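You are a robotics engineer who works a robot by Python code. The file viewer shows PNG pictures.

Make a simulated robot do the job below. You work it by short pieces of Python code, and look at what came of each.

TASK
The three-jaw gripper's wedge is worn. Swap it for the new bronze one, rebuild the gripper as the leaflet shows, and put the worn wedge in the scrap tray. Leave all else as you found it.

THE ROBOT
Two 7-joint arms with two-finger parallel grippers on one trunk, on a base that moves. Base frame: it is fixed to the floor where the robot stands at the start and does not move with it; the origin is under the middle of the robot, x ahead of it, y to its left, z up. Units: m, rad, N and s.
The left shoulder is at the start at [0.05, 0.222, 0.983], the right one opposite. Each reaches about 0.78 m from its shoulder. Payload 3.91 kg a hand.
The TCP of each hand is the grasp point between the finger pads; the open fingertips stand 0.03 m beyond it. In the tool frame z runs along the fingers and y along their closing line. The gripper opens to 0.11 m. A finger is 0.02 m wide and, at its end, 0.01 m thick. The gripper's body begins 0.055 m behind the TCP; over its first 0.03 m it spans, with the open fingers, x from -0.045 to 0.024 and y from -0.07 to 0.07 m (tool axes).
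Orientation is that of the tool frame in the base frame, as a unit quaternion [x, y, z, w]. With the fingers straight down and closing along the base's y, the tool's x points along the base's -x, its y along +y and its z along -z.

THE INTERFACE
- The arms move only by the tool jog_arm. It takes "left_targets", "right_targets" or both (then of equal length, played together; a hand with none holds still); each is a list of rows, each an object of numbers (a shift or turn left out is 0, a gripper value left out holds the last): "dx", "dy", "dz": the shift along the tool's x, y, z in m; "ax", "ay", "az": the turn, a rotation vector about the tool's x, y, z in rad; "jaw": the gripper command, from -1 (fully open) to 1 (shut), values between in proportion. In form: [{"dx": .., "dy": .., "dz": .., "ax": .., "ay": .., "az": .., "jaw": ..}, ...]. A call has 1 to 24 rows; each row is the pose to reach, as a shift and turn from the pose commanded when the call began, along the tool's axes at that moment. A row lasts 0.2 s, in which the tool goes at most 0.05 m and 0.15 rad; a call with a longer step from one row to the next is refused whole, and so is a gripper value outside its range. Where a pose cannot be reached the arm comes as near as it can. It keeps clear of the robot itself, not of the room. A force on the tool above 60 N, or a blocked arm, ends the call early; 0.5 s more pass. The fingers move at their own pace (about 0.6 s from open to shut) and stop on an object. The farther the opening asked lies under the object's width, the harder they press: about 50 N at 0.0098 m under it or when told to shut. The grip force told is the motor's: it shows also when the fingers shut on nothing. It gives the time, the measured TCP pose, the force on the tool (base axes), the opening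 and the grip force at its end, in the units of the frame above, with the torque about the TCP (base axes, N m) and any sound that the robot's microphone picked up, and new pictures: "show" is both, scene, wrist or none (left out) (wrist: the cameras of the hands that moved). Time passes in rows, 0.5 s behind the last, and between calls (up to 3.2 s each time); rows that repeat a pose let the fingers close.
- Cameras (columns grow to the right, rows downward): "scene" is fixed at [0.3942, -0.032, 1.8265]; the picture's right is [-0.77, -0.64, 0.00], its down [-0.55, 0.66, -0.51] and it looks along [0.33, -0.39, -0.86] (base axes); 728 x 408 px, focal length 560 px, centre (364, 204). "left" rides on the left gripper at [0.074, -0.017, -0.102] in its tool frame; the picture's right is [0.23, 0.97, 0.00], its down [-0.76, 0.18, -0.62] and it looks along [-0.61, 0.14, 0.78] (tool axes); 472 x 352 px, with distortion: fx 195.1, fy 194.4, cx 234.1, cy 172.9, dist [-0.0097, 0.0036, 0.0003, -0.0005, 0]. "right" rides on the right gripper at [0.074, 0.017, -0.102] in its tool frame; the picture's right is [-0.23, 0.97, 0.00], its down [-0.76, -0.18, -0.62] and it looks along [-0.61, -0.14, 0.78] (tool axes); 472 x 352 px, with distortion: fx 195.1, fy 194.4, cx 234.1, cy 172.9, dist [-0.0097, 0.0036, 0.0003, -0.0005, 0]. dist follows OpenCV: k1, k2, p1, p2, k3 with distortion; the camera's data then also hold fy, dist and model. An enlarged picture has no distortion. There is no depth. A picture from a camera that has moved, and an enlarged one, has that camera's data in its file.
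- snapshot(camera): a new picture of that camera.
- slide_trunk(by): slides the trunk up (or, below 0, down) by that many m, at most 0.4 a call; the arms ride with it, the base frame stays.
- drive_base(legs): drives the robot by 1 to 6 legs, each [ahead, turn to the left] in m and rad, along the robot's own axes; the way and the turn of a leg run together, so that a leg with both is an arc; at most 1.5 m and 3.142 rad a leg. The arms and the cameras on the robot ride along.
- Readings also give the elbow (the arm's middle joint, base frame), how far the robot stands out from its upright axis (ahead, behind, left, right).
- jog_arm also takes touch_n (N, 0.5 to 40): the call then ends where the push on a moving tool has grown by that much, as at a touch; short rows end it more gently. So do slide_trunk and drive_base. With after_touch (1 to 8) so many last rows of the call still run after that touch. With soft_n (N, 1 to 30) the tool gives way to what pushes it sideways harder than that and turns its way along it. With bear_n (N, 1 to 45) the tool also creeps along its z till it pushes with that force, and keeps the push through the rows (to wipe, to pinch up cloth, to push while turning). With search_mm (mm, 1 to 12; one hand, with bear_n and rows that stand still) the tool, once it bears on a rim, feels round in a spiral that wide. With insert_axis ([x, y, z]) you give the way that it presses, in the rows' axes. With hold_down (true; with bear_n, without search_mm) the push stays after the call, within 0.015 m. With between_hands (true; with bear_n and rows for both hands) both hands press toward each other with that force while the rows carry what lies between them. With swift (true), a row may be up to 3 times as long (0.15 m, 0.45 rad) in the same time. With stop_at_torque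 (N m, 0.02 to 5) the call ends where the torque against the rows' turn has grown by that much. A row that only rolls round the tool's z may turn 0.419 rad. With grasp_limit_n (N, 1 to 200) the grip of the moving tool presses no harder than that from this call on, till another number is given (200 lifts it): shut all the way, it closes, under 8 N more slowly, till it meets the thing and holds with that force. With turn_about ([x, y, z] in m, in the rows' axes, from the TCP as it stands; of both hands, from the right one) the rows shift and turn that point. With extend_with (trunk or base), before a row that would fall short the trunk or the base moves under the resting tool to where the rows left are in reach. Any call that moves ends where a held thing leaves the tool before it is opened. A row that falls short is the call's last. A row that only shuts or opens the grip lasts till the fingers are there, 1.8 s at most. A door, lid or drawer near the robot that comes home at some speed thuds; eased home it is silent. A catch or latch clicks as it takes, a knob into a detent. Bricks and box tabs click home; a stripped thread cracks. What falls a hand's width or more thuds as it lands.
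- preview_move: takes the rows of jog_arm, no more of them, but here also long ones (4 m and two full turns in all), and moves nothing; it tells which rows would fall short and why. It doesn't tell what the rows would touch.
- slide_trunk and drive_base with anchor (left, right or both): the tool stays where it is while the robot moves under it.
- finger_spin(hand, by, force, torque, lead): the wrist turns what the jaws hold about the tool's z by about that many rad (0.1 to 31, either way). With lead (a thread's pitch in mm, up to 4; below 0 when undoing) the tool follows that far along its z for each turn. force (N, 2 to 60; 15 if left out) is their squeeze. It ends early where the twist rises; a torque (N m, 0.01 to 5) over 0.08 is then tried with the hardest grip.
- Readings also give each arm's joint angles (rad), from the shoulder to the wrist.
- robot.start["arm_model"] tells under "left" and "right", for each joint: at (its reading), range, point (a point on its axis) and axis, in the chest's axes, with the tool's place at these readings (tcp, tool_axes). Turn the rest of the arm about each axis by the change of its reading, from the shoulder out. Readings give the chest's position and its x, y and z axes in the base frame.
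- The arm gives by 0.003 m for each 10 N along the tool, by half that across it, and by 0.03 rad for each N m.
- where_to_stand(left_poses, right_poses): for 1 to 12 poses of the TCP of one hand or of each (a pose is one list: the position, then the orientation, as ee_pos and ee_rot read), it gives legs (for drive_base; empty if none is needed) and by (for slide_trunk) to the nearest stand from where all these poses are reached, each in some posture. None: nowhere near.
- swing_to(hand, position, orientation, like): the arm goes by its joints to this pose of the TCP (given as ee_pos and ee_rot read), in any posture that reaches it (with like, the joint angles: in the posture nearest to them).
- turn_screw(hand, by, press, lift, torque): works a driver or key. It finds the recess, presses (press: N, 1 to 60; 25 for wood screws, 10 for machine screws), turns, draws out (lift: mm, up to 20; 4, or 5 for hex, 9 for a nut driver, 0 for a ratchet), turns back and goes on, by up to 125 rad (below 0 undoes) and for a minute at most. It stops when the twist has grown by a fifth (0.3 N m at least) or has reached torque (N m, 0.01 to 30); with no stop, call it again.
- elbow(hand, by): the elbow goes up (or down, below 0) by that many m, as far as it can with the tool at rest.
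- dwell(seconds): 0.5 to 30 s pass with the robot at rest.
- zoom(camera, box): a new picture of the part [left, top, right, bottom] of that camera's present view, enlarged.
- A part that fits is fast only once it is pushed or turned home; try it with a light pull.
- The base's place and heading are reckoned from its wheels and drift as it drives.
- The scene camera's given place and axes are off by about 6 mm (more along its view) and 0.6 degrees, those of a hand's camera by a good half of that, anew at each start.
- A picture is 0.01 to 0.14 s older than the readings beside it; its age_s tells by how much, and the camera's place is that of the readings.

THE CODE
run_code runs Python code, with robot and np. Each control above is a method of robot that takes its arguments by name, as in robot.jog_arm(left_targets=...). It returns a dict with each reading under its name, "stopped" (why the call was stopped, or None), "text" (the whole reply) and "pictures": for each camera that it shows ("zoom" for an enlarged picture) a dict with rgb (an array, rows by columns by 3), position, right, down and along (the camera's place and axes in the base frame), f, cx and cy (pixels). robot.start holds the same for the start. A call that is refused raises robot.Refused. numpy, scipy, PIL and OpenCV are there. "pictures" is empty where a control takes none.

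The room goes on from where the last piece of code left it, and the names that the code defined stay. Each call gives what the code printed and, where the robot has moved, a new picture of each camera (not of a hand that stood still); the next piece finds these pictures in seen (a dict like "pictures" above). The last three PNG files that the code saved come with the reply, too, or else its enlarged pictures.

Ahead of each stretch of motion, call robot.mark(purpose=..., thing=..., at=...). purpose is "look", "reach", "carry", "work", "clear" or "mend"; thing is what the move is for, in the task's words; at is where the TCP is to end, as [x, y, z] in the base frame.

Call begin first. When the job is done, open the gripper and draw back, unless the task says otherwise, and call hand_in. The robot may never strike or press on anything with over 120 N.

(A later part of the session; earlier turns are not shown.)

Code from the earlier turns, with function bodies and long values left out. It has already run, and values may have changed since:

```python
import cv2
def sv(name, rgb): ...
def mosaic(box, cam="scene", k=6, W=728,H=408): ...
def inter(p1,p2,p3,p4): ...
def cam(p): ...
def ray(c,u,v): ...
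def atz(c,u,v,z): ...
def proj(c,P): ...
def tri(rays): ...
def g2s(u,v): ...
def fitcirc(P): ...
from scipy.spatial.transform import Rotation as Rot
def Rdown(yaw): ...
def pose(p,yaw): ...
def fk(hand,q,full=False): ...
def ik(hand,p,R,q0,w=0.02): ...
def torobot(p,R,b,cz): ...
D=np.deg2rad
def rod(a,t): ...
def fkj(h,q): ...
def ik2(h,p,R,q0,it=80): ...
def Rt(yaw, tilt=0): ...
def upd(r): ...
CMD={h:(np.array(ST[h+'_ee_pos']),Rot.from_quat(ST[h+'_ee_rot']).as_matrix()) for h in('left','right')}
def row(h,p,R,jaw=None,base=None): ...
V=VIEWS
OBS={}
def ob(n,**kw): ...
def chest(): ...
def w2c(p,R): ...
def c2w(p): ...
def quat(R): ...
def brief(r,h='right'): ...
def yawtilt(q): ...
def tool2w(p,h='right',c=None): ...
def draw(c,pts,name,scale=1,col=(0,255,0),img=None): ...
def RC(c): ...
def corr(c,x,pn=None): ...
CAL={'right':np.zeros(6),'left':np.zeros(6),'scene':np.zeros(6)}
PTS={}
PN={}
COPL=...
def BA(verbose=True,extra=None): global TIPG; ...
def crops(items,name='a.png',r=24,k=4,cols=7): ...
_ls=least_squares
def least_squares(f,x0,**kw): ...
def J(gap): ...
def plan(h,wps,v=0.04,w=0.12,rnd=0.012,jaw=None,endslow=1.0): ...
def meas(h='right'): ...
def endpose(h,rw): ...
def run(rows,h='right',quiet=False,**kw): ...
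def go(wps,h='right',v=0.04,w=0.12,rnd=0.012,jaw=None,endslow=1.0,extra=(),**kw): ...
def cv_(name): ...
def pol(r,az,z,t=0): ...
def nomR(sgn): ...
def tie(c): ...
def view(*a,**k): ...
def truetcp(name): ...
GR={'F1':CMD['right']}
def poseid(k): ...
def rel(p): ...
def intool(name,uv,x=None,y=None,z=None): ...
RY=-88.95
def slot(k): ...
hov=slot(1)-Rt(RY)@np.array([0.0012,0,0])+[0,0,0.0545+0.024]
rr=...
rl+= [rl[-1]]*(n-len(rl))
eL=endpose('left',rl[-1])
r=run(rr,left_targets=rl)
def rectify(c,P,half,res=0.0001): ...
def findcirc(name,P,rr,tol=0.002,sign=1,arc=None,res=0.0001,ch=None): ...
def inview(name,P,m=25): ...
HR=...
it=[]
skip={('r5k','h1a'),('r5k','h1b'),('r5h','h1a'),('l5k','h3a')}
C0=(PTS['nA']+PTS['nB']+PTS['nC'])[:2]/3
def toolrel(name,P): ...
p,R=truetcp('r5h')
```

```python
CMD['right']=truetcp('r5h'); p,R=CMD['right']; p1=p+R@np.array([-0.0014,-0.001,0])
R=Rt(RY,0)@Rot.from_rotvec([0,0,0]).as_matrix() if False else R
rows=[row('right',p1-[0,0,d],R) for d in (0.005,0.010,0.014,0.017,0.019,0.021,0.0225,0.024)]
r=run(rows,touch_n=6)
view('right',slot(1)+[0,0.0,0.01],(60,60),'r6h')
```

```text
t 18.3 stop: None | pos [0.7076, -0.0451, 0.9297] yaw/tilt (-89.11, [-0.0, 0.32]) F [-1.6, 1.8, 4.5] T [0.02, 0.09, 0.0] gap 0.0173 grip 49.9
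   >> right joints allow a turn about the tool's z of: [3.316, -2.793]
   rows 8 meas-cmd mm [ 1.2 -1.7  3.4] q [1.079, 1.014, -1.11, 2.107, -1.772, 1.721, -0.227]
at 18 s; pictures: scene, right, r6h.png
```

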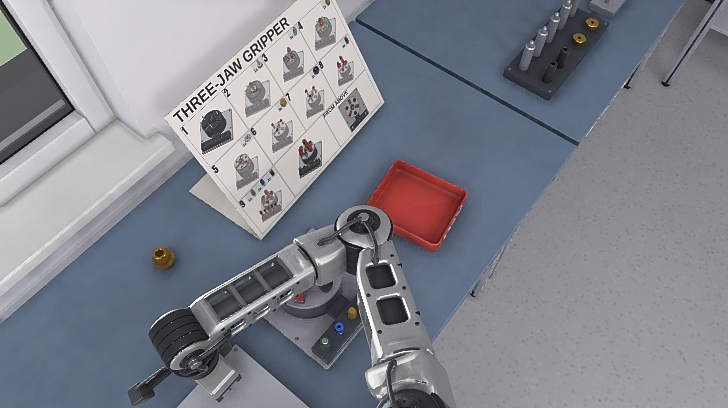

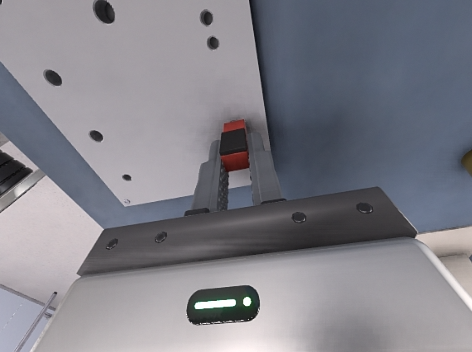

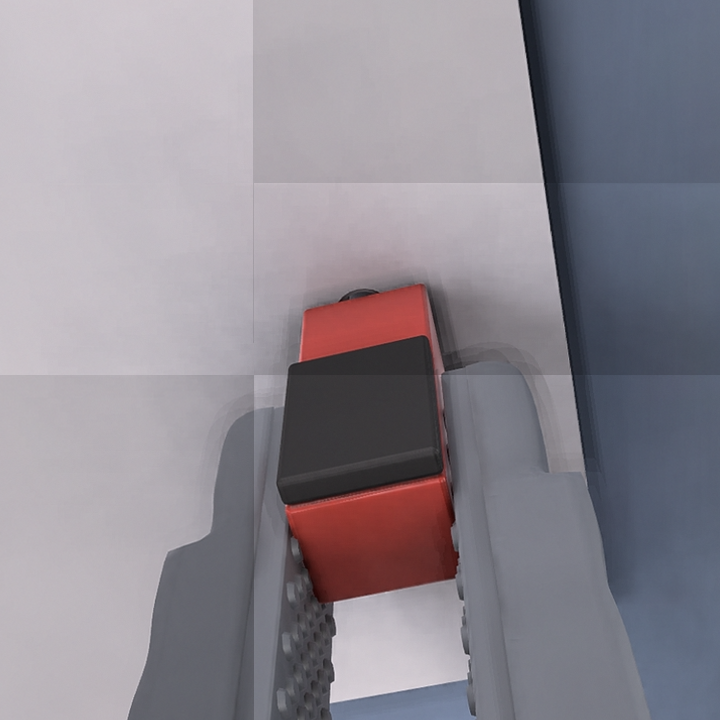

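```python
def locate(name,obs,sig=(0.0012,0.003),verbose=True):
    """pose-only fit of one hand view to known points: obs list of (P,uv)"""
    c=V[name];Pw=np.array([o[0] for o in obs]);uv=np.array([o[1] for o in obs],float)
    def f(x): return np.r_[(np.atleast_2d(proj(corr(c,CAL[c['camera']],x),Pw))-uv).ravel()/1.2,x[:3]/sig[0],x[3:]/sig[1]]
    s=_ls(f,np.zeros(6),x_scale=1e-3); PN[poseid(name)]=s.x
    p,R=truetcp(name)
    if verbose: print(name,'tcp',p.round(4),yawtilt(quat(R)),'res',np.round(s.fun[:-6].reshape(-1,2)*1.2,1).tolist(),'true-cmd',((p-CMD[c['camera']][0])*1e3).round(1))
    return p,R
def rackobs(name,names):
    o=[]
    for n in names:
        if inview(name,PTS[n]):
            uv,Q,rad,sc=findcirc(name,PTS[n],HR[n],tol=0.003)
            if sc>3: o.append((PTS[n],uv)); OBS[n][name]=tuple(uv)
    return o
view('right',(160,90),(110,88),'r6k'); RK={'F1':locate('r6k',rackobs('r6k',['h2a','h2b','sp1','f1','f2','f3']))}
robot.mark(purpose="clear",thing="the far red finger",at=(CMD['right'][0]+[0,0,0.05]).tolist())
p,R=CMD['right']
run([row('right',p+[0,0,0.002],R,J(0.034)),row('right',p+[0,0,0.004],R)],quiet=True)
pF2=pol(0.0415,120,0.988)
robot.mark(purpose="reach",thing="the left red finger",at=pF2.tolist())
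p,R=CMD['right']
r=go([(p+[0,0,0.05],R),(np.array([0.70,-0.12,1.04]),Rt(-75)),(pF2+[0,0,0.055],Rt(-59)),(pF2,Rt(-59))],v=0.032,rnd=0.01,endslow=0.8)
c=view('right',pF2+[0,0,-0.03],(90,75),'r7g')
im=draw(cv_('r7g'),[PTS[n] for n in PTS if n[0] in 'Fnbj' or n=='rod'],'r7g.png')
```

```text
r6k tcp [ 0.7074 -0.0441  0.9295] (-89.05, [0.08, 0.36]) res [[-0.0, -0.0], [-0.0, 0.1], [-0.0, -0.1], [0.1, -0.0]] true-cmd [ 0.9 -0.7  3.3]
t 22.0 stop: None | pos [0.6941, -0.2317, 0.9901] yaw/tilt (-59.23, [-0.07, -0.36]) F [-0.4, 0.4, -0.1] T [0.01, 0.02, 0.01] gap 0.0341 grip 0.1
   >> right joints allow a turn about the tool's z of: [4.189, -1.571]
   rows 12 meas-cmd mm [ 2.  -1.   2.1] q [1.056, 1.71, -0.995, 2.171, -1.48, 1.59, -1.285]
at 22 s; pictures: scene, right, r6k.png, r7g.png
```

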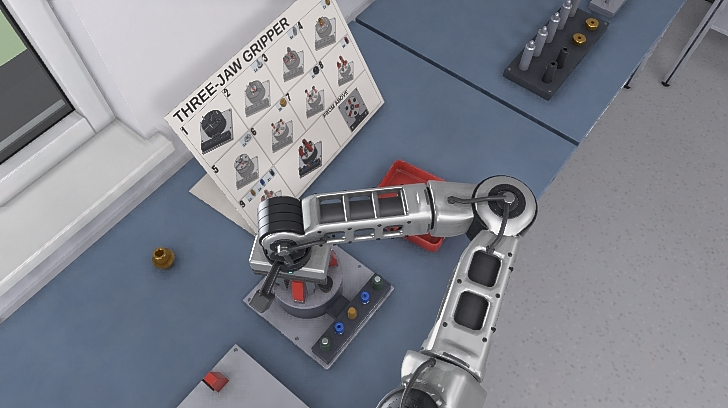

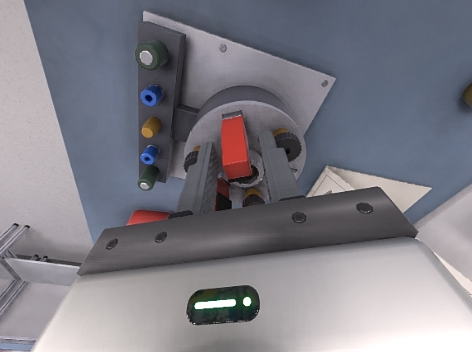

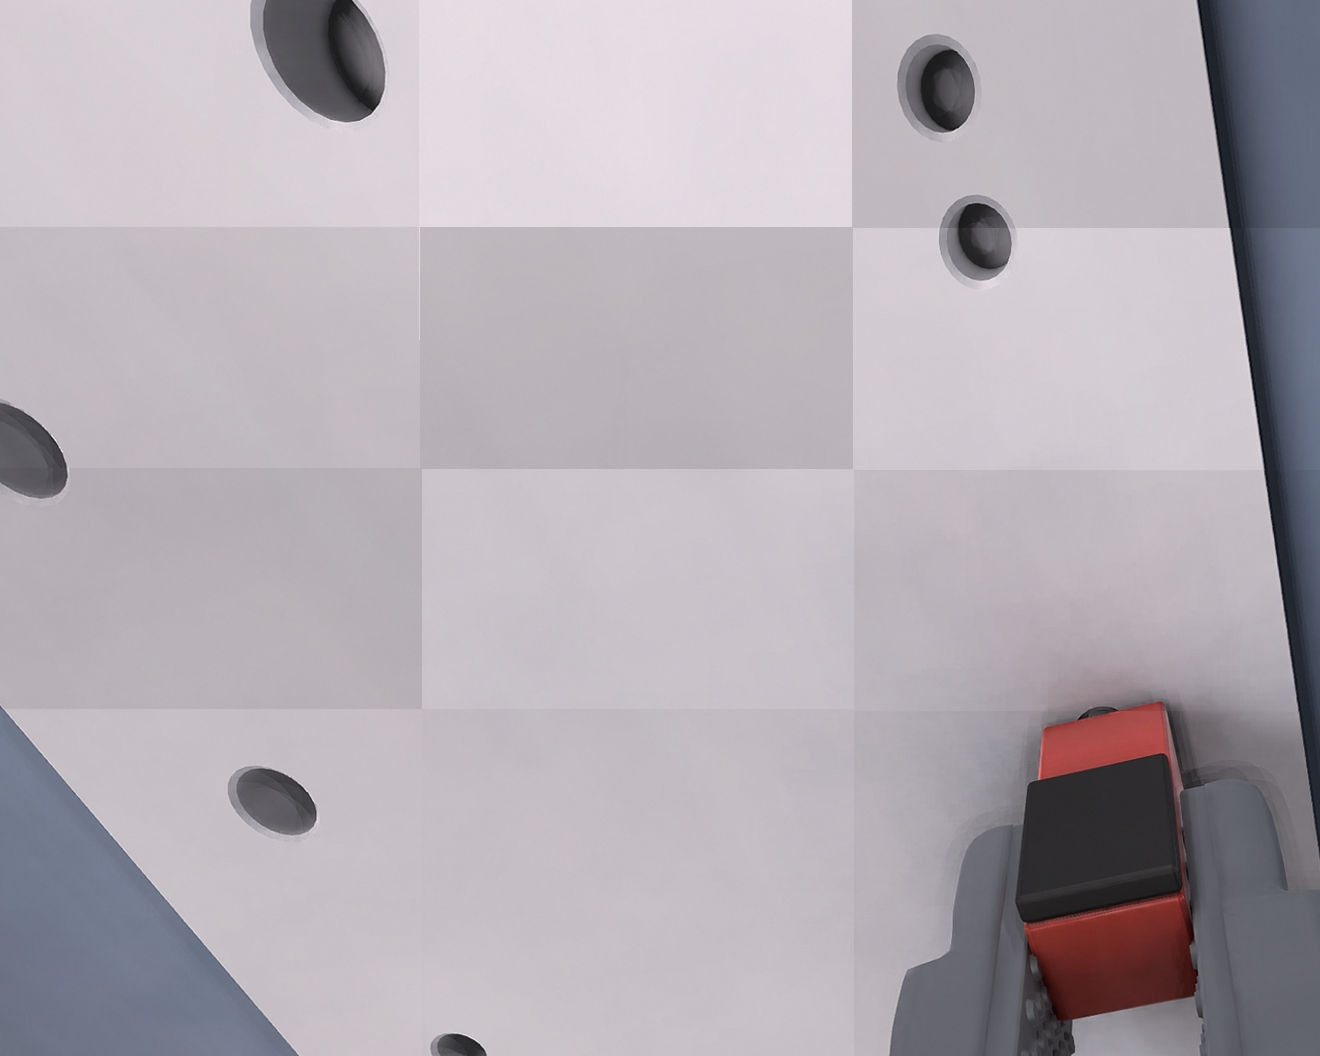

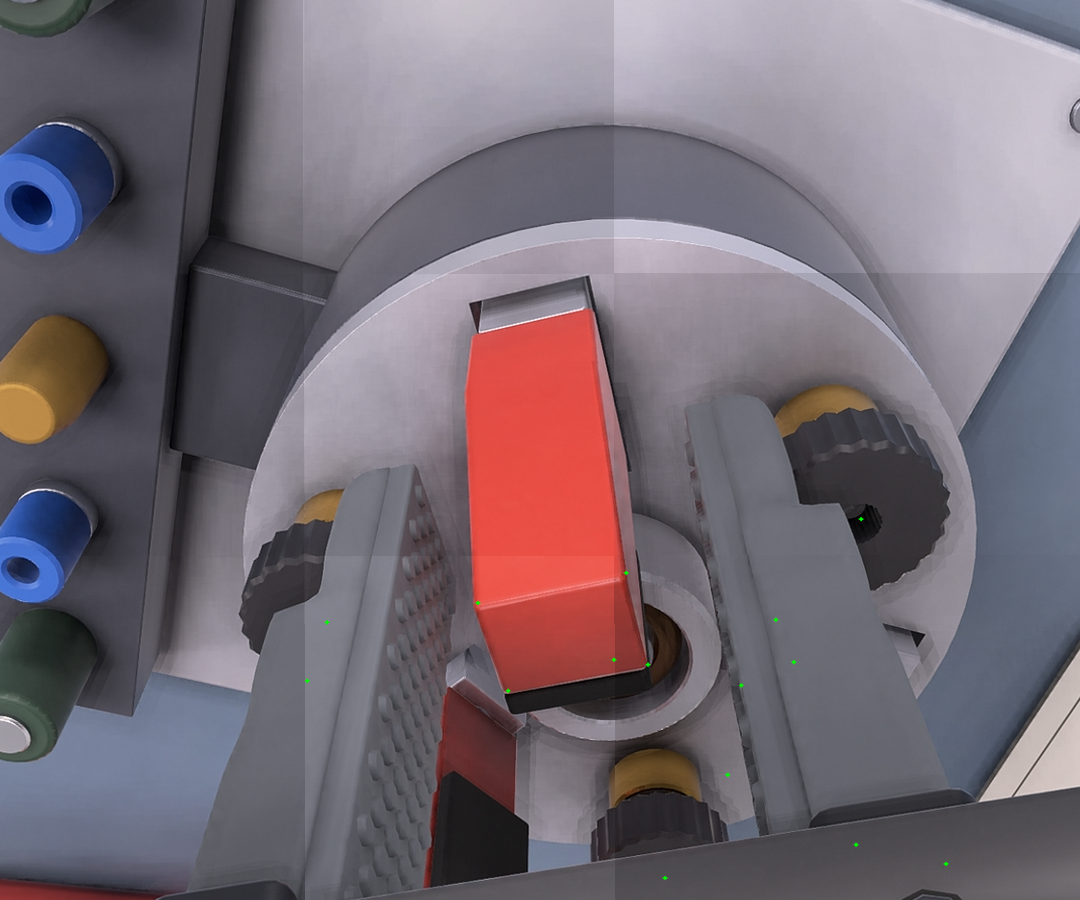

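```python
_sv=sv; SAVE=[True]
def sv(n,rgb):
    if SAVE[0]: _sv(n,rgb)
def qview(*a,**k):
    SAVE[0]=False
    try: return view(*a,**k)
    finally: SAVE[0]=True
GRR={**{n:(0.003,0.0045) for n in['b1','b2','b3','b4','rb1']},'g1':(0.004,0.0055),'g2':(0.004,0.0055)}
it=[]
qview('right',(240,100),(110,95),'r7k')
for vk in ['s0g','r0g','r1g','r2g','r7k']:
    for n in GRR:
        if n!='rb1' and inview(vk,PTS[n]):
            uv,Q,rad,sc=findcirc(vk,PTS[n],GRR[n],tol=0.0025,sign=(1 if n[0]=='b' else -1))
            print(vk,n,((Q-PTS[n])[:2]*1e3).round(1),round(rad*1e3,2),round(sc,2),end=' | '); it.append((n,vk,tuple(uv)))
    print()
crops(it,'a.png',r=45,k=1,cols=12)
ob('F2o+',r7g=(475,609));ob('F2o-',r7g=(623,578));ob('F2i+',r7g=(505,694));ob('F2i-',r7g=(647,668))
```

```text
s0g b1 [0.1 0. ] 3.55 4.7 | s0g b2 [0.1 0.2] 3.55 4.44 | s0g b3 [-0. -0.] 3.55 4.74 | s0g b4 [0.1 0. ] 3.58 4.47 | s0g g1 [-0.1  0.4] 4.98 4.7 | s0g g2 [0.  0.5] 4.85 4.93 | 
r0g b1 [ 0.2 -0. ] 3.58 4.11 | r0g b2 [0. 0.] 3.53 4.27 | r0g b3 [0.1 0. ] 3.58 3.66 | r0g b4 [0.2 0.1] 3.58 3.55 | r0g g1 [0.  0.1] 4.9 4.62 | r0g g2 [ 0.1 -0.3] 4.85 4.2 | 
r1g b1 [0.  0.1] 3.55 4.93 | r1g b3 [-0.1  0.1] 3.58 4.54 | r1g b4 [0.1 0.1] 3.58 4.22 | 
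r2g b3 [-0.1 -0. ] 3.6 4.45 | r2g b4 [ 2.3 -2.2] 3.55 0.88 | 
r7k b1 [ 0.6 -1.9] 3.1 0.29 | r7k b2 [-0.5 -0.5] 3.5 5.02 | r7k b3 [-0.4 -0.6] 3.58 4.47 | r7k g1 [-0.7 -0.7] 5.03 5.14 | r7k g2 [-0.4 -0.5] 4.9 5.11 |
at 22 s; pictures: a.png
```

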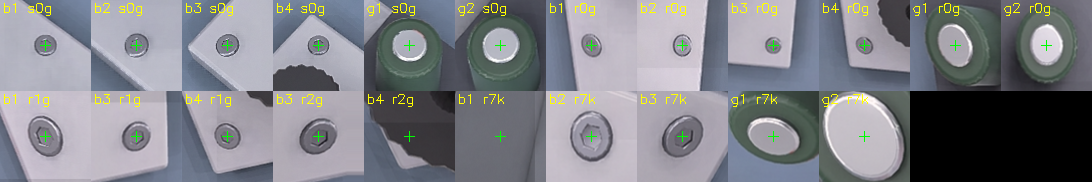

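```python
for n,vk,uv in it:
    if (vk,n) not in [('r2g','b4'),('r7k','b1')]: OBS[n][vk]=uv
BA(False)
C0=(PTS['nA']+PTS['nB']+PTS['nC'])[:2]/3; print(C0,PTS['nA'],PTS['j1a'],PTS['h1a'])
p,R=truetcp('r7g'); print(p,yawtilt(quat(R)))
T=np.array([toolrel('r7g',PTS[n]) for n in['F2o+','F2o-','F2i+','F2i-']]); print(T)
dy=T[:,1].mean()/1e3
assert abs(dy)<0.003
CMD['right']=(p,R)
rw=row('right',p+R@np.array([0,dy,0.0015]),Rt(-59))
r=run([dict(rw,jaw=J(0.024)),dict(rw,jaw=1.0),dict(rw,jaw=1.0),dict(rw,jaw=1.0)])
GRR={**{n:(0.0034,0.0037) for n in['b1','b2','b3','b4','rb1']},'g1':(0.0048,0.0051),'g2':(0.0048,0.0051)}
def gripobs(name,names=('b1','b2','b3','b4','g1','g2'),thr=3.3):
    o=[]
    for n in names:
        if inview(name,PTS[n]):
            uv,Q,rad,sc=findcirc(name,PTS[n],GRR[n],tol=0.003,sign=(1 if n[0]=='b' else -1))
            if sc>thr: o.append((PTS[n],uv)); OBS[n][name]=tuple(uv)
    return o
qview('right',(240,100),(110,95),'r8k'); GR['F2']=locate('r8k',gripobs('r8k'))
if np.linalg.norm(r['right_wrist_force'])<6:
    robot.mark(purpose="carry",thing="the left red finger",at=(slot(2)+[0,0,0.055]).tolist())
    p,R=CMD['right']
    r=go([(p+[0,0,0.022],R)],v=0.005,touch_n=30)
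    qview('right',(240,100),(110,95),'r9k'); locate('r9k',gripobs('r9k'))
    view('right',(235,135),(45,45),'r9g'); view('scene',pol(0.04,120,0.94),(30,25),'s9g')
```

```text
cost 102.9 {'right': ([-2.2, -1.8, -5.3], [0.32, -0.17, -0.04]), 'left': ([-0.2, -1.3, -2.6], [0.09, -0.03, 0.14]), 'scene': ([-2.8, 4.6, -2.4], [-0.17, 0.58, 0.25])} tip [0.0095 0.0311 0.0007] [[0.8, 0.3], [0.5, -0.7], [0.9, 0.4], [0.6, 1.1], [-0.1, -1.8], [-1.7, 1.6]]
sd right [0.29 0.81 1.08 1.6  1.57 1.64]
{'l0': ([0.0, -0.0, 0.1], [-0.01, 0.0, -0.02]), 'l5': ([-0.1, 0.0, -0.0], [0.01, 0.0, 0.01]), 'r0': ([0.1, -0.2, -0.0], [-0.03, 0.03, 0.02]), 'r1': ([-0.7, -0.2, -1.3], [-0.05, -0.03, -0.04]), 'r2': ([-0.2, 0.2, 0.3], [-0.08, -0.04, 0.01]), 'r3': ([0.3, -0.4, 0.3], [0.04, -0.07, 0.09]), 'r4': ([0.5, 0.1, 0.7], [-0.03, 0.16, -0.03]), 'r5': ([0.1, -0.1, 0.3], [-0.0, 0.01, -0.03]), 'r6': ([-0.0, 0.4, -0.1], [0.02, -0.01, -0.02]), 'r7': ([0.1, 0.2, -0.2], [0.02, -0.09, 0.02])}
r0g [('nB', [-0.3, 3.3]), ('F3i-', [-2.2, 2.5])]
s0g [('F2o-', [-1.5, -2.6]), ('F3i+', [2.0, 2.9])]
r1g [('rod', [0.7, 3.6])]
[ 0.71332543 -0.26628218] [ 0.66734564 -0.26706525  0.95376275] [ 0.74729507 -0.26585912  0.93446416] [ 0.70650838 -0.04870761  0.87539139]
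[ 0.6938511  -0.23181049  0.99028753] (-59.21, [0.01, -0.28])
[[ 4.02 -9.85  3.95]
 [ 4.28  7.51  4.02]
 [-9.47 -9.71  4.13]
 [-9.3   7.64  4.15]]
t 23.1 stop: None | pos [0.6919, -0.2323, 0.989] yaw/tilt (-58.82, [0.21, 0.14]) F [-0.1, 1.3, 0.9] T [0.02, -0.02, -0.03] gap 0.0173 grip 50.1
   >> right joints allow a turn about the tool's z of: [4.189, -1.571]
   rows 4 meas-cmd mm [-1.   0.1  0.2] q [1.052, 1.724, -1.002, 2.18, -1.48, 1.569, -1.297]
r8k tcp [ 0.6927 -0.232   0.9892] (-58.73, [0.36, 0.15]) res [[0.2, 0.4], [0.0, 0.1], [0.4, 0.1], [-0.3, -0.4]] true-cmd [-0.3  0.3  0.5]
t 24.8 stop: None | pos [0.6926, -0.2331, 1.0119] yaw/tilt (-58.82, [0.21, 0.14]) F [0.9, 0.3, -0.6] T [-0.02, -0.04, -0.02] gap 0.0173 grip 49.8
   >> right joints allow a turn about the tool's z of: [4.189, -1.571]
   >> heard: pop
   rows 6 meas-cmd mm [-0.3 -0.7  1.1] q [1.169, 1.705, -1.023, 2.169, -1.447, 1.66, -1.29]
r9k tcp [ 0.6931 -0.2317  1.0114] (-58.77, [0.32, 0.12]) res [[0.2, 0.3], [0.0, 0.1], [0.5, 0.0], [-0.4, -0.4]] true-cmd [0.2 0.7 0.6]
at 25 s; pictures: scene, right, r9g.png, s9g.png
```

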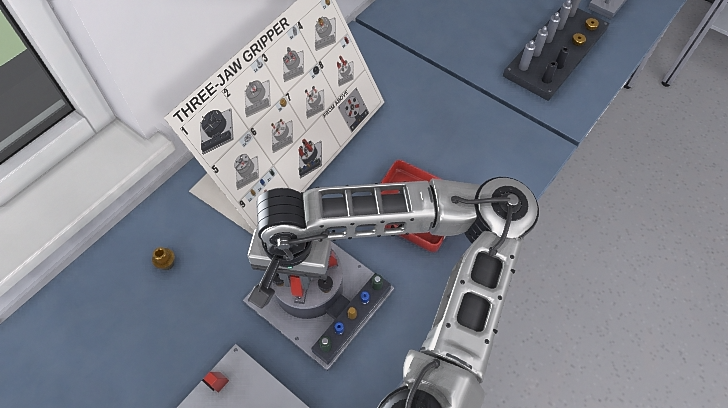

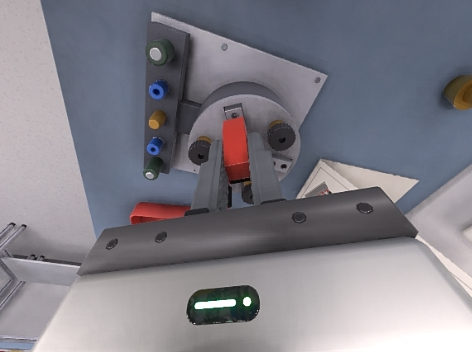

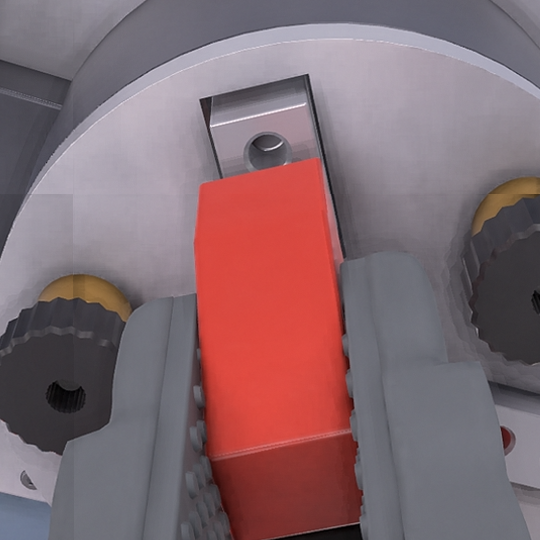

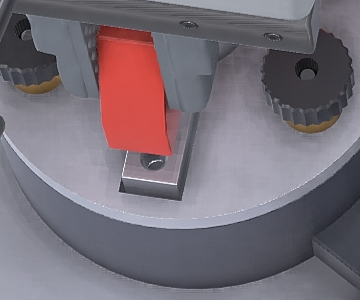

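```python
h=atz(cv_('r9g'),267,152,PTS['j1a'][2]); print('outer hole',h, pol(0.0482,120,PTS['j1a'][2]))
pc=toolrel('r8k',pol(0.0411,120,PTS['j1a'][2]))/1e3; print('pegs centre',pc, 'by hole',toolrel('r8k',h))
print('corners',[intool('r9g',uv,z=.003).round(4) for uv in [(210,460),(352,431)]],toolrel('r8k',PTS['F2o+']),toolrel('r8k',PTS['F2o-']))
PEG={'F2':np.array([pc[0],0,pc[2]])}
CMD['right']=truetcp('r9k'); p,R=CMD['right']
hov=slot(2)-Rt(RY)@PEG['F2']+[0,0,0.0007+0.019]
r=go([(p+[0,0,0.03],R),(np.array([0.70,-0.14,1.035]),Rt(-70)),(hov+[0,-0.012,0.05],Rt(-87)),(hov,Rt(RY))],v=0.036,endslow=0.8)
qview('right',(160,90),(110,88),'r10k'); p,R=locate('r10k',rackobs('r10k',['h2b','h3a','h3b','sp1','sp2','sp3','f2','f3','f4']))
print('slot in tool',toolrel('r10k',slot(2)),PEG['F2'])
view('right',(235,125),(35,30),'r10h')
```

```text
outer hole [ 0.68876442 -0.22490075  0.93446416] [ 0.68850059 -0.22496672  0.93446416]
pegs centre [ 0.00116 -0.00027  0.05478] by hole [8.180e+00 2.000e-02 5.477e+01]
corners [array([ 0.003 , -0.0084,  0.003 ]), array([0.0033, 0.0081, 0.003 ])] [ 3.67 -8.69  2.83] [3.79 8.66 3.07]
t 27.5 stop: None | pos [0.7048, 0.0309, 0.9481] yaw/tilt (-88.7, [-0.4, -0.09]) F [0.0, -0.2, -1.2] T [0.0, 0.02, 0.03] gap 0.0173 grip 50.3
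   >> right joints allow a turn about the tool's z of: [3.142, -2.793]
   rows 11 meas-cmd mm [-0.2 -1.  -1.8] q [1.356, 0.782, -1.363, 1.986, -1.681, 1.686, -0.068]
r10k tcp [0.7054 0.0306 0.9476] (-88.72, [-0.35, -0.07]) res [[-0.1, -0.2], [-0.1, 0.2], [0.4, 0.3], [-0.1, -0.0], [0.4, 0.2], [-0.2, -0.4]] true-cmd [ 0.4 -1.3 -2.2]
slot in tool [2.560e+00 5.000e-02 7.226e+01] [0.00116 0.      0.05478]
at 27 s; pictures: scene, right, r10h.png
```

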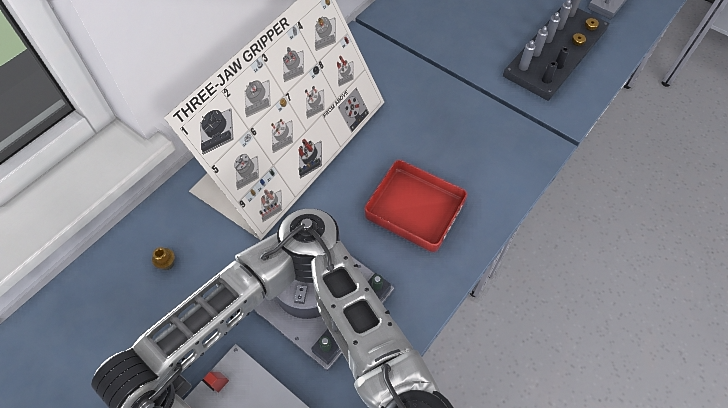

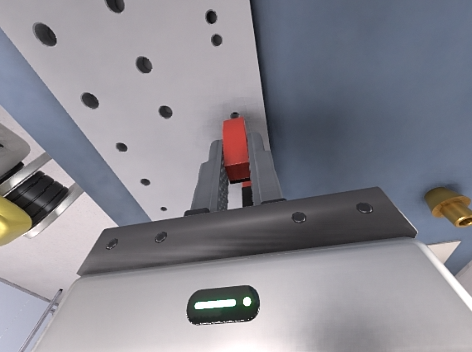

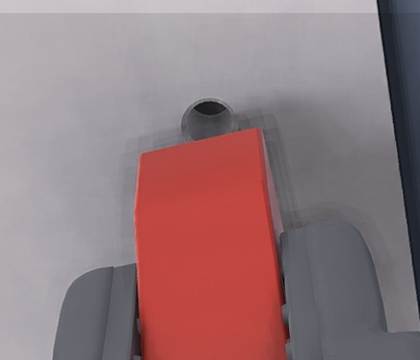

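```python
def lower(name,target,feat,over=0.002,touch=6,first=0.006,R=None,**kw):
    """bring tool-frame point feat onto world point target (from the pose fixed in view name)"""
    p,R0=truetcp(name); CMD['right']=(p,R0); R=R0 if R is None else R
    pe=np.array(target)-R@np.array(feat); H=p[2]-pe[2]
    ds=[first]
    while ds[-1]<H+over-1e-6: ds.append(min(ds[-1]+(0.0045 if H-ds[-1]>0.005 else 0.002),H+over))
    rows=[row('right',[pe[0],pe[1],p[2]-d],R) for d in ds]
    print('shift mm',((pe-p)*1e3).round(1)); r=run(rows,touch_n=touch,**kw); print('   above seat mm',round((r['right_ee_pos'][2]-pe[2])*1e3,1))
    return r,pe
RZ=PTS['rc1'][2]; print(RZ)
s=slot(2).copy(); s[2]=RZ
r,pe=lower('r10k',s,PEG['F2'],first=0.004)
qview('right',(160,90),(110,88),'r11k'); RK['F2']=locate('r11k',rackobs('r11k',['h3a','h3b','sp1','sp2','sp3','f2','f3','f4']))
if RK['F2'][0][2]-pe[2]<0.0015:
    robot.mark(purpose="clear",thing="the left red finger",at=(pe+[0,0,0.05]).tolist())
    p,R=CMD['right']
    run([row('right',p+[0,0,0.001],R,J(0.034)),row('right',p+[0,0,0.003],R)],quiet=True)
    pF3=pol(0.0415,240,0.988)
    robot.mark(purpose="reach",thing="the right red finger",at=pF3.tolist())
    p,R=CMD['right']
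    r=go([(p+[0,0,0.06],R),(np.array([0.70,-0.14,1.035]),Rt(-103)),(pF3+[0,0,0.055],Rt(-119)),(pF3,Rt(-119))],v=0.036,rnd=0.01,endslow=0.8)
    qview('right',(240,110),(130,105),'r12k'); locate('r12k',gripobs('r12k'))
    c=view('right',pF3+[0,0,-0.03],(70,65),'r12g')
    im=draw(cv_('r12g'),[PTS[n] for n in PTS if n[:2] in ('F3','nA','nB','nC','j1') or n=='rod'],'r12g.png')
```

```text
0.8760050894234732
shift mm [ -0.1   1.4 -16.8]
t 28.9 stop: None | pos [0.7038, 0.034, 0.931] yaw/tilt (-89.19, [-0.08, -0.24]) F [0.2, -0.5, 3.0] T [-0.03, 0.0, -0.02] gap 0.0173 grip 49.9
   >> right joints allow a turn about the tool's z of: [3.142, -2.967]
   rows 6 meas-cmd mm [-1.5  2.   2.2] q [1.325, 0.773, -1.382, 1.979, -1.723, 1.658, -0.059]
   above seat mm 0.2
r11k tcp [0.7049 0.0328 0.9309] (-89.19, [-0.14, -0.17]) res [[-0.2, -0.3], [-0.1, 0.3], [0.5, 0.4], [0.0, -0.1], [0.4, 0.2], [-0.5, -0.5]] true-cmd [-0.4  0.9  2.1]
t 33.4 stop: None | pos [0.6907, -0.3043, 0.9896] yaw/tilt (-119.07, [0.2, 0.12]) F [1.0, -0.2, 0.0] T [0.01, 0.06, -0.01] gap 0.0342 grip 0.2
   >> right joints allow a turn about the tool's z of: [3.491, -2.443]
   rows 15 meas-cmd mm [-2.5 -1.7  1.6] q [1.377, 1.866, -1.326, 2.073, -1.492, 1.592, -0.506]
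r12k tcp [ 0.6907 -0.3034  0.9895] (-119.13, [0.19, 0.2]) res [[-0.0, -0.1], [-0.0, 0.1]] true-cmd [-2.5 -0.8  1.5]
at 33 s; pictures: scene, right, r12g.png
```

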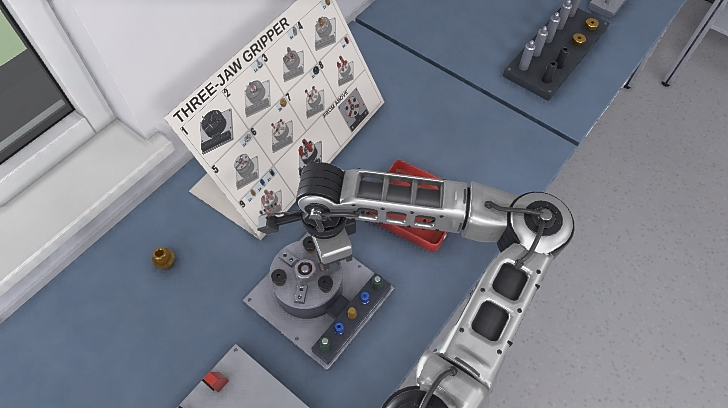

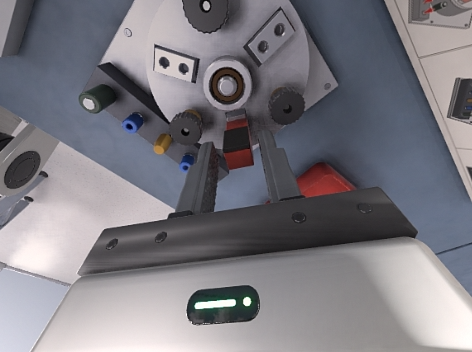

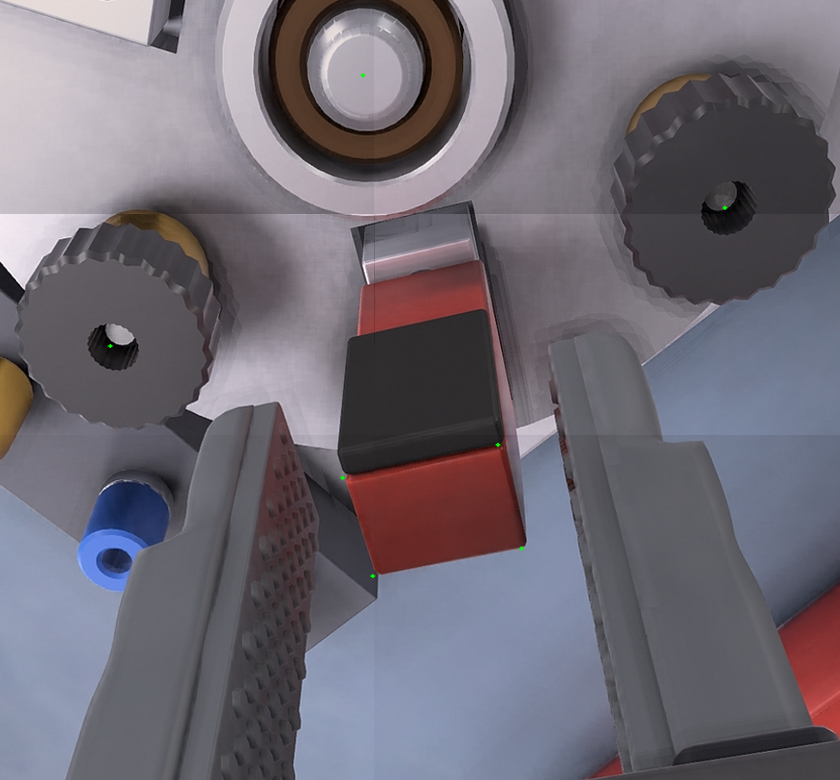

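```python
ob('F3i-',r12g=(346,477));ob('F3i+',r12g=(504,445));ob('F3o+',r12g=(526,547));ob('F3o-',r12g=(378,574));ob('nA',r12g=(113,346));ob('nC',r12g=(728,207));ob('rod',r12g=(366,75))
for n in ['rod']: 
    for k in ['r1g']: OBS[n].pop(k,None)
BA(False)
C0=(PTS['nA']+PTS['nB']+PTS['nC'])[:2]/3; print(C0,PTS['nA'],PTS['j1a'],PTS['h1a'],PTS['rc1'])
p,R=truetcp('r12g'); print(p,yawtilt(quat(R)))
T=np.array([toolrel('r12g',PTS[n]) for n in['F3o+','F3o-','F3i+','F3i-']]); print(T)
dy=T[:,1].mean()/1e3
assert abs(dy)<0.003
CMD['right']=(p,R)
rw=row('right',p+R@np.array([0.0005,dy,0.001]),Rt(-119))
r=run([dict(rw,jaw=J(0.024)),dict(rw,jaw=1.0),dict(rw,jaw=1.0),dict(rw,jaw=1.0)])
NR=(0.0025,0.0033)
def nutobs(name,names):
    o=[]
    for n in names:
        if inview(name,PTS[n]):
            uv,Q,rad,sc=findcirc(name,PTS[n],NR,tol=0.002,sign=1); print(n,((Q-PTS[n])[:2]*1e3).round(1),round(rad*1e3,2),round(sc,2))
            if sc>1.5: o.append((PTS[n],uv))
    return o
qview('right',(240,110),(130,105),'r13k'); GR['F3']=locate('r13k',gripobs('r13k')+nutobs('r13k',['nA','nB','nC']))
if np.linalg.norm(r['right_wrist_force'])<6:
    robot.mark(purpose="carry",thing="the right red finger",at=(slot(3)+[0,0,0.055]).tolist())
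    p,R=CMD['right']
    r=go([(p+[0,0,0.022],R)],v=0.005,touch_n=30)
    qview('right',(240,110),(130,105),'r14k'); locate('r14k',gripobs('r14k')+nutobs('r14k',['nA','nB','nC']))
    view('right',(230,95),(85,85),'r14g')
```

```text
cost 105.4 {'right': ([-2.6, -1.8, -5.4], [0.35, -0.07, -0.07]), 'left': ([0.5, -1.5, -3.4], [0.13, 0.01, 0.1]), 'scene': ([-1.8, 3.6, -3.5], [-0.22, 0.54, 0.18])} tip [0.0096 0.0313 0.0008] [[1.4, -0.1], [1.0, -0.7], [1.1, 0.9], [0.5, 1.7], [0.2, -1.9], [-0.7, 1.6]]
sd right [0.24 0.8  1.03 1.26 1.24 1.25]
{'l0': ([0.1, 0.0, 0.1], [0.01, -0.01, -0.02]), 'l5': ([-0.2, 0.0, -0.0], [-0.0, 0.02, 0.01]), 'r0': ([0.0, -0.4, 0.2], [-0.05, 0.03, 0.02]), 'r1': ([-0.7, -0.3, -1.3], [-0.07, 0.0, -0.04]), 'r10': ([0.2, 0.1, -0.1], [0.0, -0.03, 0.02]), 'r11': ([0.4, -0.4, 0.0], [-0.02, -0.0, -0.02]), 'r12': ([-0.2, 0.6, -0.0], [-0.02, -0.04, -0.04]), 'r2': ([-0.2, 0.1, 0.1], [-0.09, -0.04, 0.02]), 'r3': ([0.2, -0.5, 0.2], [0.03, -0.09, 0.1]), 'r4': ([0.4, -0.0, 0.6], [-0.04, 0.16, -0.03]), 'r5': ([-0.3, -0.1, 0.3], [0.01, 0.04, -0.03]), 'r6': ([-0.4, 0.5, -0.0], [0.03, 0.01, -0.01]), 'r7': ([-0.1, -0.0, -0.4], [-0.01, -0.03, 0.03]), 'r8': ([0.3, 0.1, 0.3], [-0.02, -0.03, 0.01]), 'r9': ([0.4, 0.4, -0.1], [0.04, -0.05, 0.01])}
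r0g [('nB', [-0.3, 3.4]), ('F3i-', [-2.2, 2.5])]
s0g [('F3i+', [2.1, 2.7])]
[ 0.71310959 -0.26651576] [ 0.66704819 -0.26737563  0.95352515] [ 0.74715166 -0.26603476  0.93414585] [ 0.70592098 -0.04853434  0.87505668] [ 0.73478298 -0.10565634  0.87568658]
[ 0.69012852 -0.30349746  0.98933671] (-119.11, [0.22, 0.14])
[[-0.53 10.99  3.47]
 [-0.49 -6.48  3.45]
 [13.5  10.88  3.49]
 [13.35 -6.46  3.32]]
t 34.4 stop: None | pos [0.6928, -0.3029, 0.9892] yaw/tilt (-119.07, [-0.3, -0.17]) F [-0.5, -1.1, 2.5] T [0.01, 0.03, -0.01] gap 0.017 grip 50.0
   >> right joints allow a turn about the tool's z of: [3.491, -2.443]
   rows 4 meas-cmd mm [0.5 1.2 0.9] q [1.374, 1.852, -1.321, 2.061, -1.496, 1.6, -0.501]
nA [-0.6 -0.2] 3.3 2.82
nC [-0.3 -0.1] 3.28 1.98
r13k tcp [ 0.6927 -0.3032  0.989 ] (-119.16, [-0.18, -0.26]) res [[-0.2, 0.0], [0.3, 0.5], [0.2, -0.4], [-0.2, -0.0]] true-cmd [0.3 1.  0.7]
t 35.9 stop: None | pos [0.6938, -0.3035, 1.0103] yaw/tilt (-119.07, [-0.2, -0.12]) F [-0.6, -0.3, -0.2] T [0.0, 0.02, -0.04] gap 0.017 grip 49.3
   >> right joints allow a turn about the tool's z of: [3.491, -2.443]
   >> heard: pop
   rows 6 meas-cmd mm [ 1.5  0.6 -0. ] q [1.391, 1.841, -1.26, 2.053, -1.464, 1.674, -0.496]
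nA [-0.2 -1.1] 3.3 2.82
nB [ 0.1 -1.5] 2.82 3.51
nC [-0. -1.] 3.28 2.14
r14k tcp [ 0.6933 -0.3016  1.0102] (-119.03, [-0.16, -0.29]) res [[0.6, -0.3], [-0.5, 1.0], [1.7, -0.5], [-2.0, -0.6], [0.7, 0.7]] true-cmd [ 0.9  2.5 -0.2]
at 36 s; pictures: scene, right, r14g.png
```

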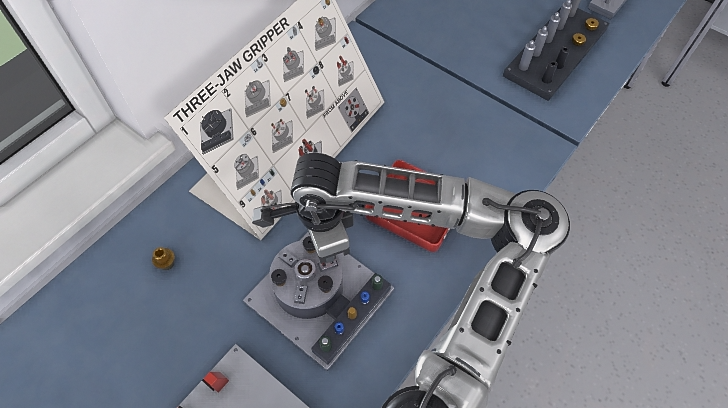

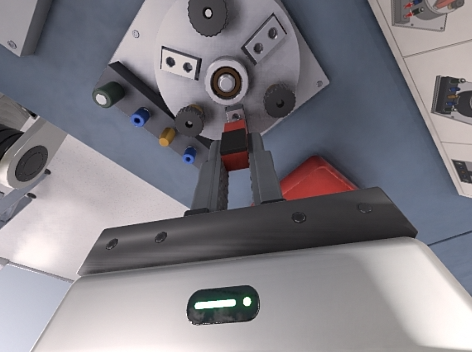

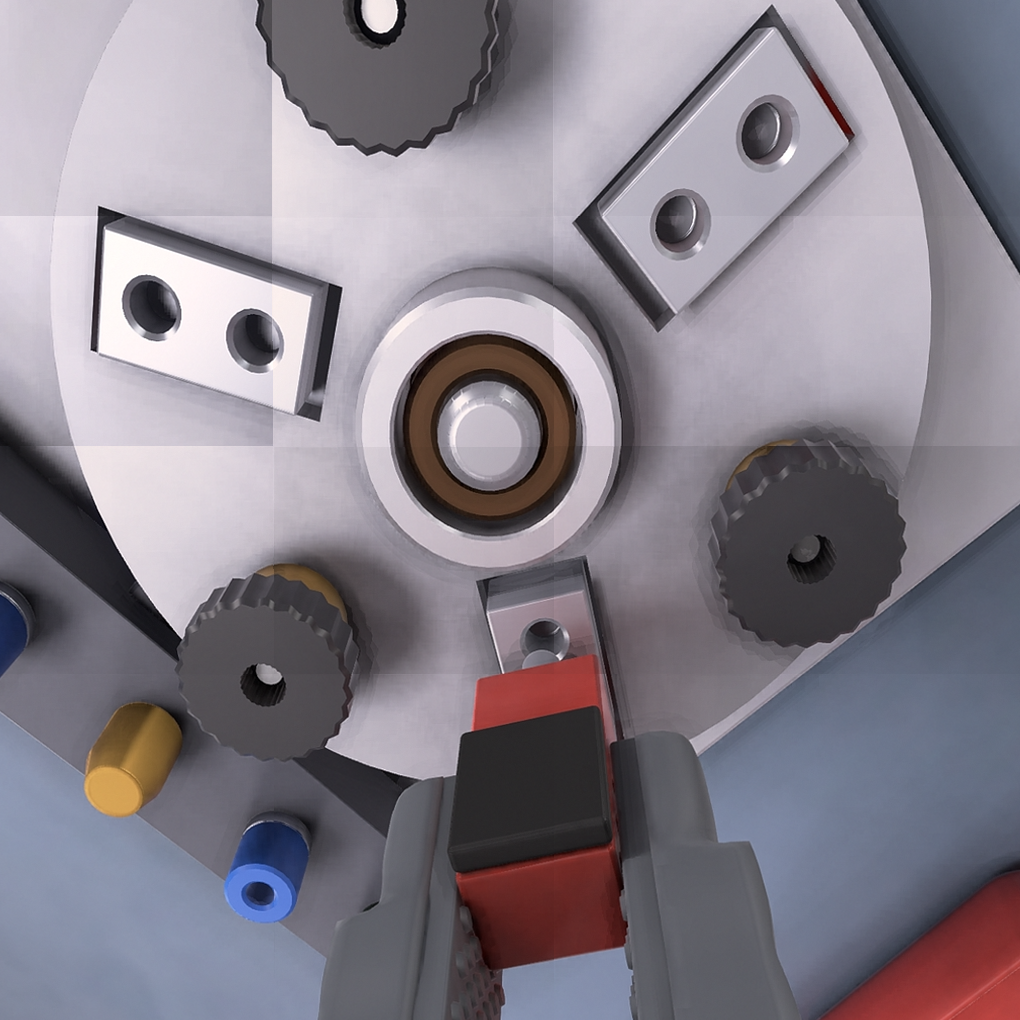

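```python
ZJ=PTS['j1a'][2]
for n,uv in dict(j1a=(680,224),j1b=(767,133),j2a=(254,341),j2b=(151,307),j3a=(544,639)).items():
    h=atz(cv_('r14g'),*uv,ZJ); d=h[:2]-C0; print(n,h.round(4),np.linalg.norm(d).round(4),np.degrees(np.arctan2(d[1],d[0])).round(2))
pc=toolrel('r13k',pol(0.0411,240,ZJ))/1e3; print(pc)
print('corners',[intool('r14g',uv,z=.003).round(4) for uv in [(456,875),(614,843)]],toolrel('r13k',PTS['F3i+']),toolrel('r13k',PTS['F3i-']))
PEG['F3']=np.array([pc[0],0,pc[2]])
CMD['right']=truetcp('r14k'); p,R=CMD['right']
hov=slot(3)-Rt(RY)@PEG['F3']+[0,0,0.0007+0.020]
r=go([(p+[0,0,0.03],R),(np.array([0.70,-0.14,1.04]),Rt(-105)),(hov+[0,-0.03,0.075],Rt(-90)),(hov+[0,0,0.03],Rt(RY)),(hov,Rt(RY))],v=0.04,endslow=0.7)
qview('right',(160,110),(130,105),'r15k'); p,R=locate('r15k',rackobs('r15k',['h3b','sp1','sp2','sp3','f2','f3','f4','f5']))
print('slot in tool',toolrel('r15k',slot(3)),PEG['F3'])
view('right',(235,125),(35,30),'r15h')
```

```text
j1a [ 0.7475 -0.2658  0.9341] 0.0344 1.14
j1b [ 0.7615 -0.2655  0.9341] 0.0484 1.2
j2a [ 0.6958 -0.2373  0.9341] 0.034 120.69
j2b [ 0.6886 -0.2253  0.9341] 0.0479 120.69
j3a [ 0.6969 -0.2958  0.9341] 0.0335 -119.07
[0.00116 0.00014 0.05489]
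corners [array([ 0.0124, -0.0088,  0.003 ]), array([0.0125, 0.0088, 0.003 ])] [12.01  8.83  3.05] [11.84 -8.5   2.93]
t 39.3 stop: None | pos [0.7027, 0.1078, 0.9519] yaw/tilt (-89.03, [0.16, -0.16]) F [-1.0, 0.6, -0.6] T [0.0, -0.01, 0.02] gap 0.017 grip 49.6
   >> right joints allow a turn about the tool's z of: [2.967, -2.967]
   rows 15 meas-cmd mm [-0.2  0.6  1.3] q [1.484, 0.532, -1.492, 1.808, -1.639, 1.623, 0.026]
r15k tcp [0.7024 0.1076 0.9509] (-89.07, [0.18, -0.04]) res [[-0.2, 0.1], [-0.0, -0.0], [-0.0, 0.1], [0.2, -0.1], [0.0, -0.1], [0.3, 0.2], [-0.1, -0.3]] true-cmd [-0.5  0.4  0.3]
slot in tool [ 0.76  0.24 75.87] [0.00116 0.      0.05489]
at 39 s; pictures: scene, right, r15h.png
```

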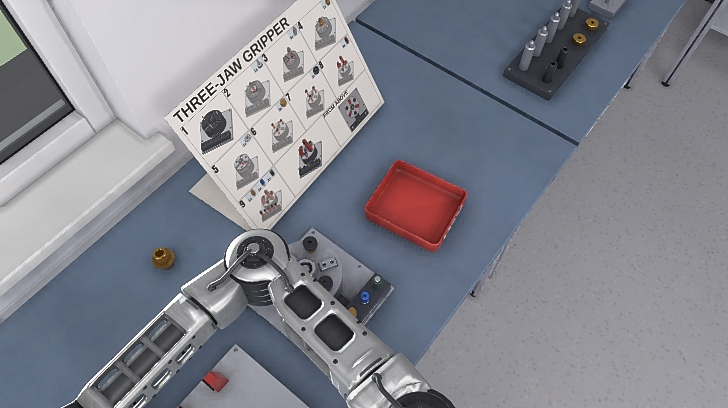

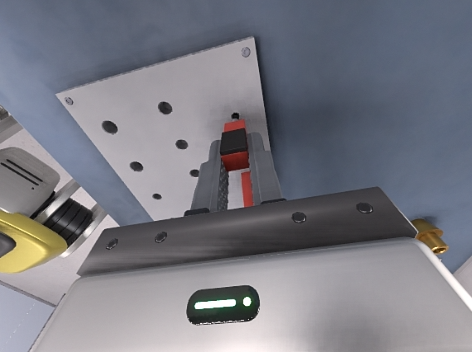

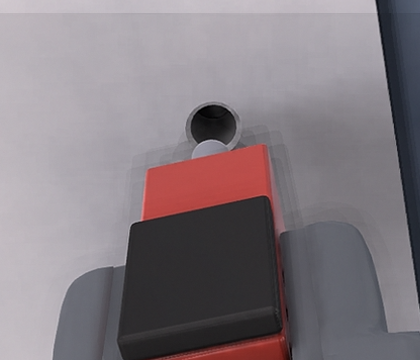

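```python
PEG['F3'][0]=0.0014
RZ=PTS['rc1'][2]
s=slot(3).copy(); s[2]=RZ
r,pe=lower('r15k',s,PEG['F3'],first=0.005)
qview('right',(160,110),(130,105),'r16k'); RK['F3']=locate('r16k',rackobs('r16k',['sp1','sp2','sp3','f2','f3','f4','f5']))
def circ(c,r,z,n=48): 
    t=np.linspace(0,2*np.pi,n,endpoint=False); return np.c_[c[0]+r*np.cos(t),c[1]+r*np.sin(t),np.full(n,z)]
def fitring(obs,c,x0):
    def f(x):
        return np.concatenate([[np.linalg.norm(atz(cv_(k),*uv,x[1])[:2]-c[:2])-x[0] for uv in uvs] for k,uvs in obs.items()])*1e3
    s=_ls(f,x0,x_scale=1e-3); return s.x.round(4),s.fun.round(1)
print('cover top',fitring({'r7g':[(620,238),(450,272),(800,282),(245,520),(975,530)],'r14g':[(51,290),(931,320),(350,759)],'s0g':[(425,523),(208,320),(644,320)]},C0,[0.064,0.926]))
print('cover bottom',fitring({'r7g':[(620,219),(450,255),(800,263)],'s0g':[(425,533),(300,497),(540,505)]},C0,[0.064,0.92]))
print('boss top outer',fitring({'r14g':[(487,567),(361,432),(490,296),(612,430)],'r7g':[(620,739),(718,640)],'s0g':[(421,235),(358,290),(421,347)]},C0,[0.017,0.944]))
print('boss inner',fitring({'r14g':[(489,331),(391,432),(585,430),(489,537)],'s0g':[(421,251),(421,331)]},C0,[0.0125,0.944]))
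print('nut top',fitring({'r14g':[(811,646),(718,555),(906,545),(812,462)]},PTS['nC'],[0.013,0.9535]), fitring({'r2g':[(872,486),(772,390),(979,375),(875,283)]},PTS['nB'],[0.013,0.9535]))
im=V['r7g']['rgb'].copy()
for n in['nB','nC']:
    for rr,z,col in[(0.013,0.9535,(0,255,0)),(0.013,0.9415,(255,255,0)),(0.0095,0.927,(0,255,255))]: draw(cv_('r7g'),circ(PTS[n],rr,z,24),None,col=col,img=im)
sv('a.png',cv2.resize(im[350:900,560:1000],None,fx=1.6,fy=1.6,interpolation=cv2.INTER_CUBIC))
```

```text
shift mm [  0.3  -0.7 -20.3]
t 40.8 stop: None | pos [0.7029, 0.1071, 0.9312] yaw/tilt (-89.03, [0.16, -0.16]) F [0.5, 0.5, 0.9] T [0.02, 0.0, 0.0] gap 0.017 grip 50.3
   >> right joints allow a turn about the tool's z of: [2.967, -2.967]
   rows 6 meas-cmd mm [0.2 0.1 2.6] q [1.449, 0.532, -1.515, 1.799, -1.676, 1.59, 0.019]
   above seat mm 0.6
r16k tcp [0.7034 0.1073 0.9308] (-89.07, [0.13, -0.04]) res [[0.0, -0.2], [-0.0, 0.1], [0.2, 0.1], [-0.0, -0.1], [0.2, 0.2], [-0.3, -0.2]] true-cmd [0.7 0.3 2.3]
cover top (array([0.0629, 0.9282]), array([ 0.1,  0.1, -0.5,  0. , -0.1, -0. ,  0. ,  0.2,  0.2, -0.2,  0.3]))
cover bottom (array([0.0605, 0.9113]), array([-0.4, -0.2,  0.3, -0.6, -0.3,  1.2]))
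boss top outer (array([0.0173, 0.9455]), array([-0.2,  0. , -0.2, -0.7,  0.1,  0.4, -0.1,  0.5,  0.1]))
boss inner (array([0.0128, 0.9452]), array([ 0.3,  0.5,  0.1,  0.1, -0.5, -0.4]))
nut top (array([0.0127, 0.9529]), array([-0. ,  0.1,  0. , -0.1])) (array([0.0125, 0.9539]), array([ 0.1, -0.1, -0.1,  0.1]))
at 41 s; pictures: scene, right, a.png
```

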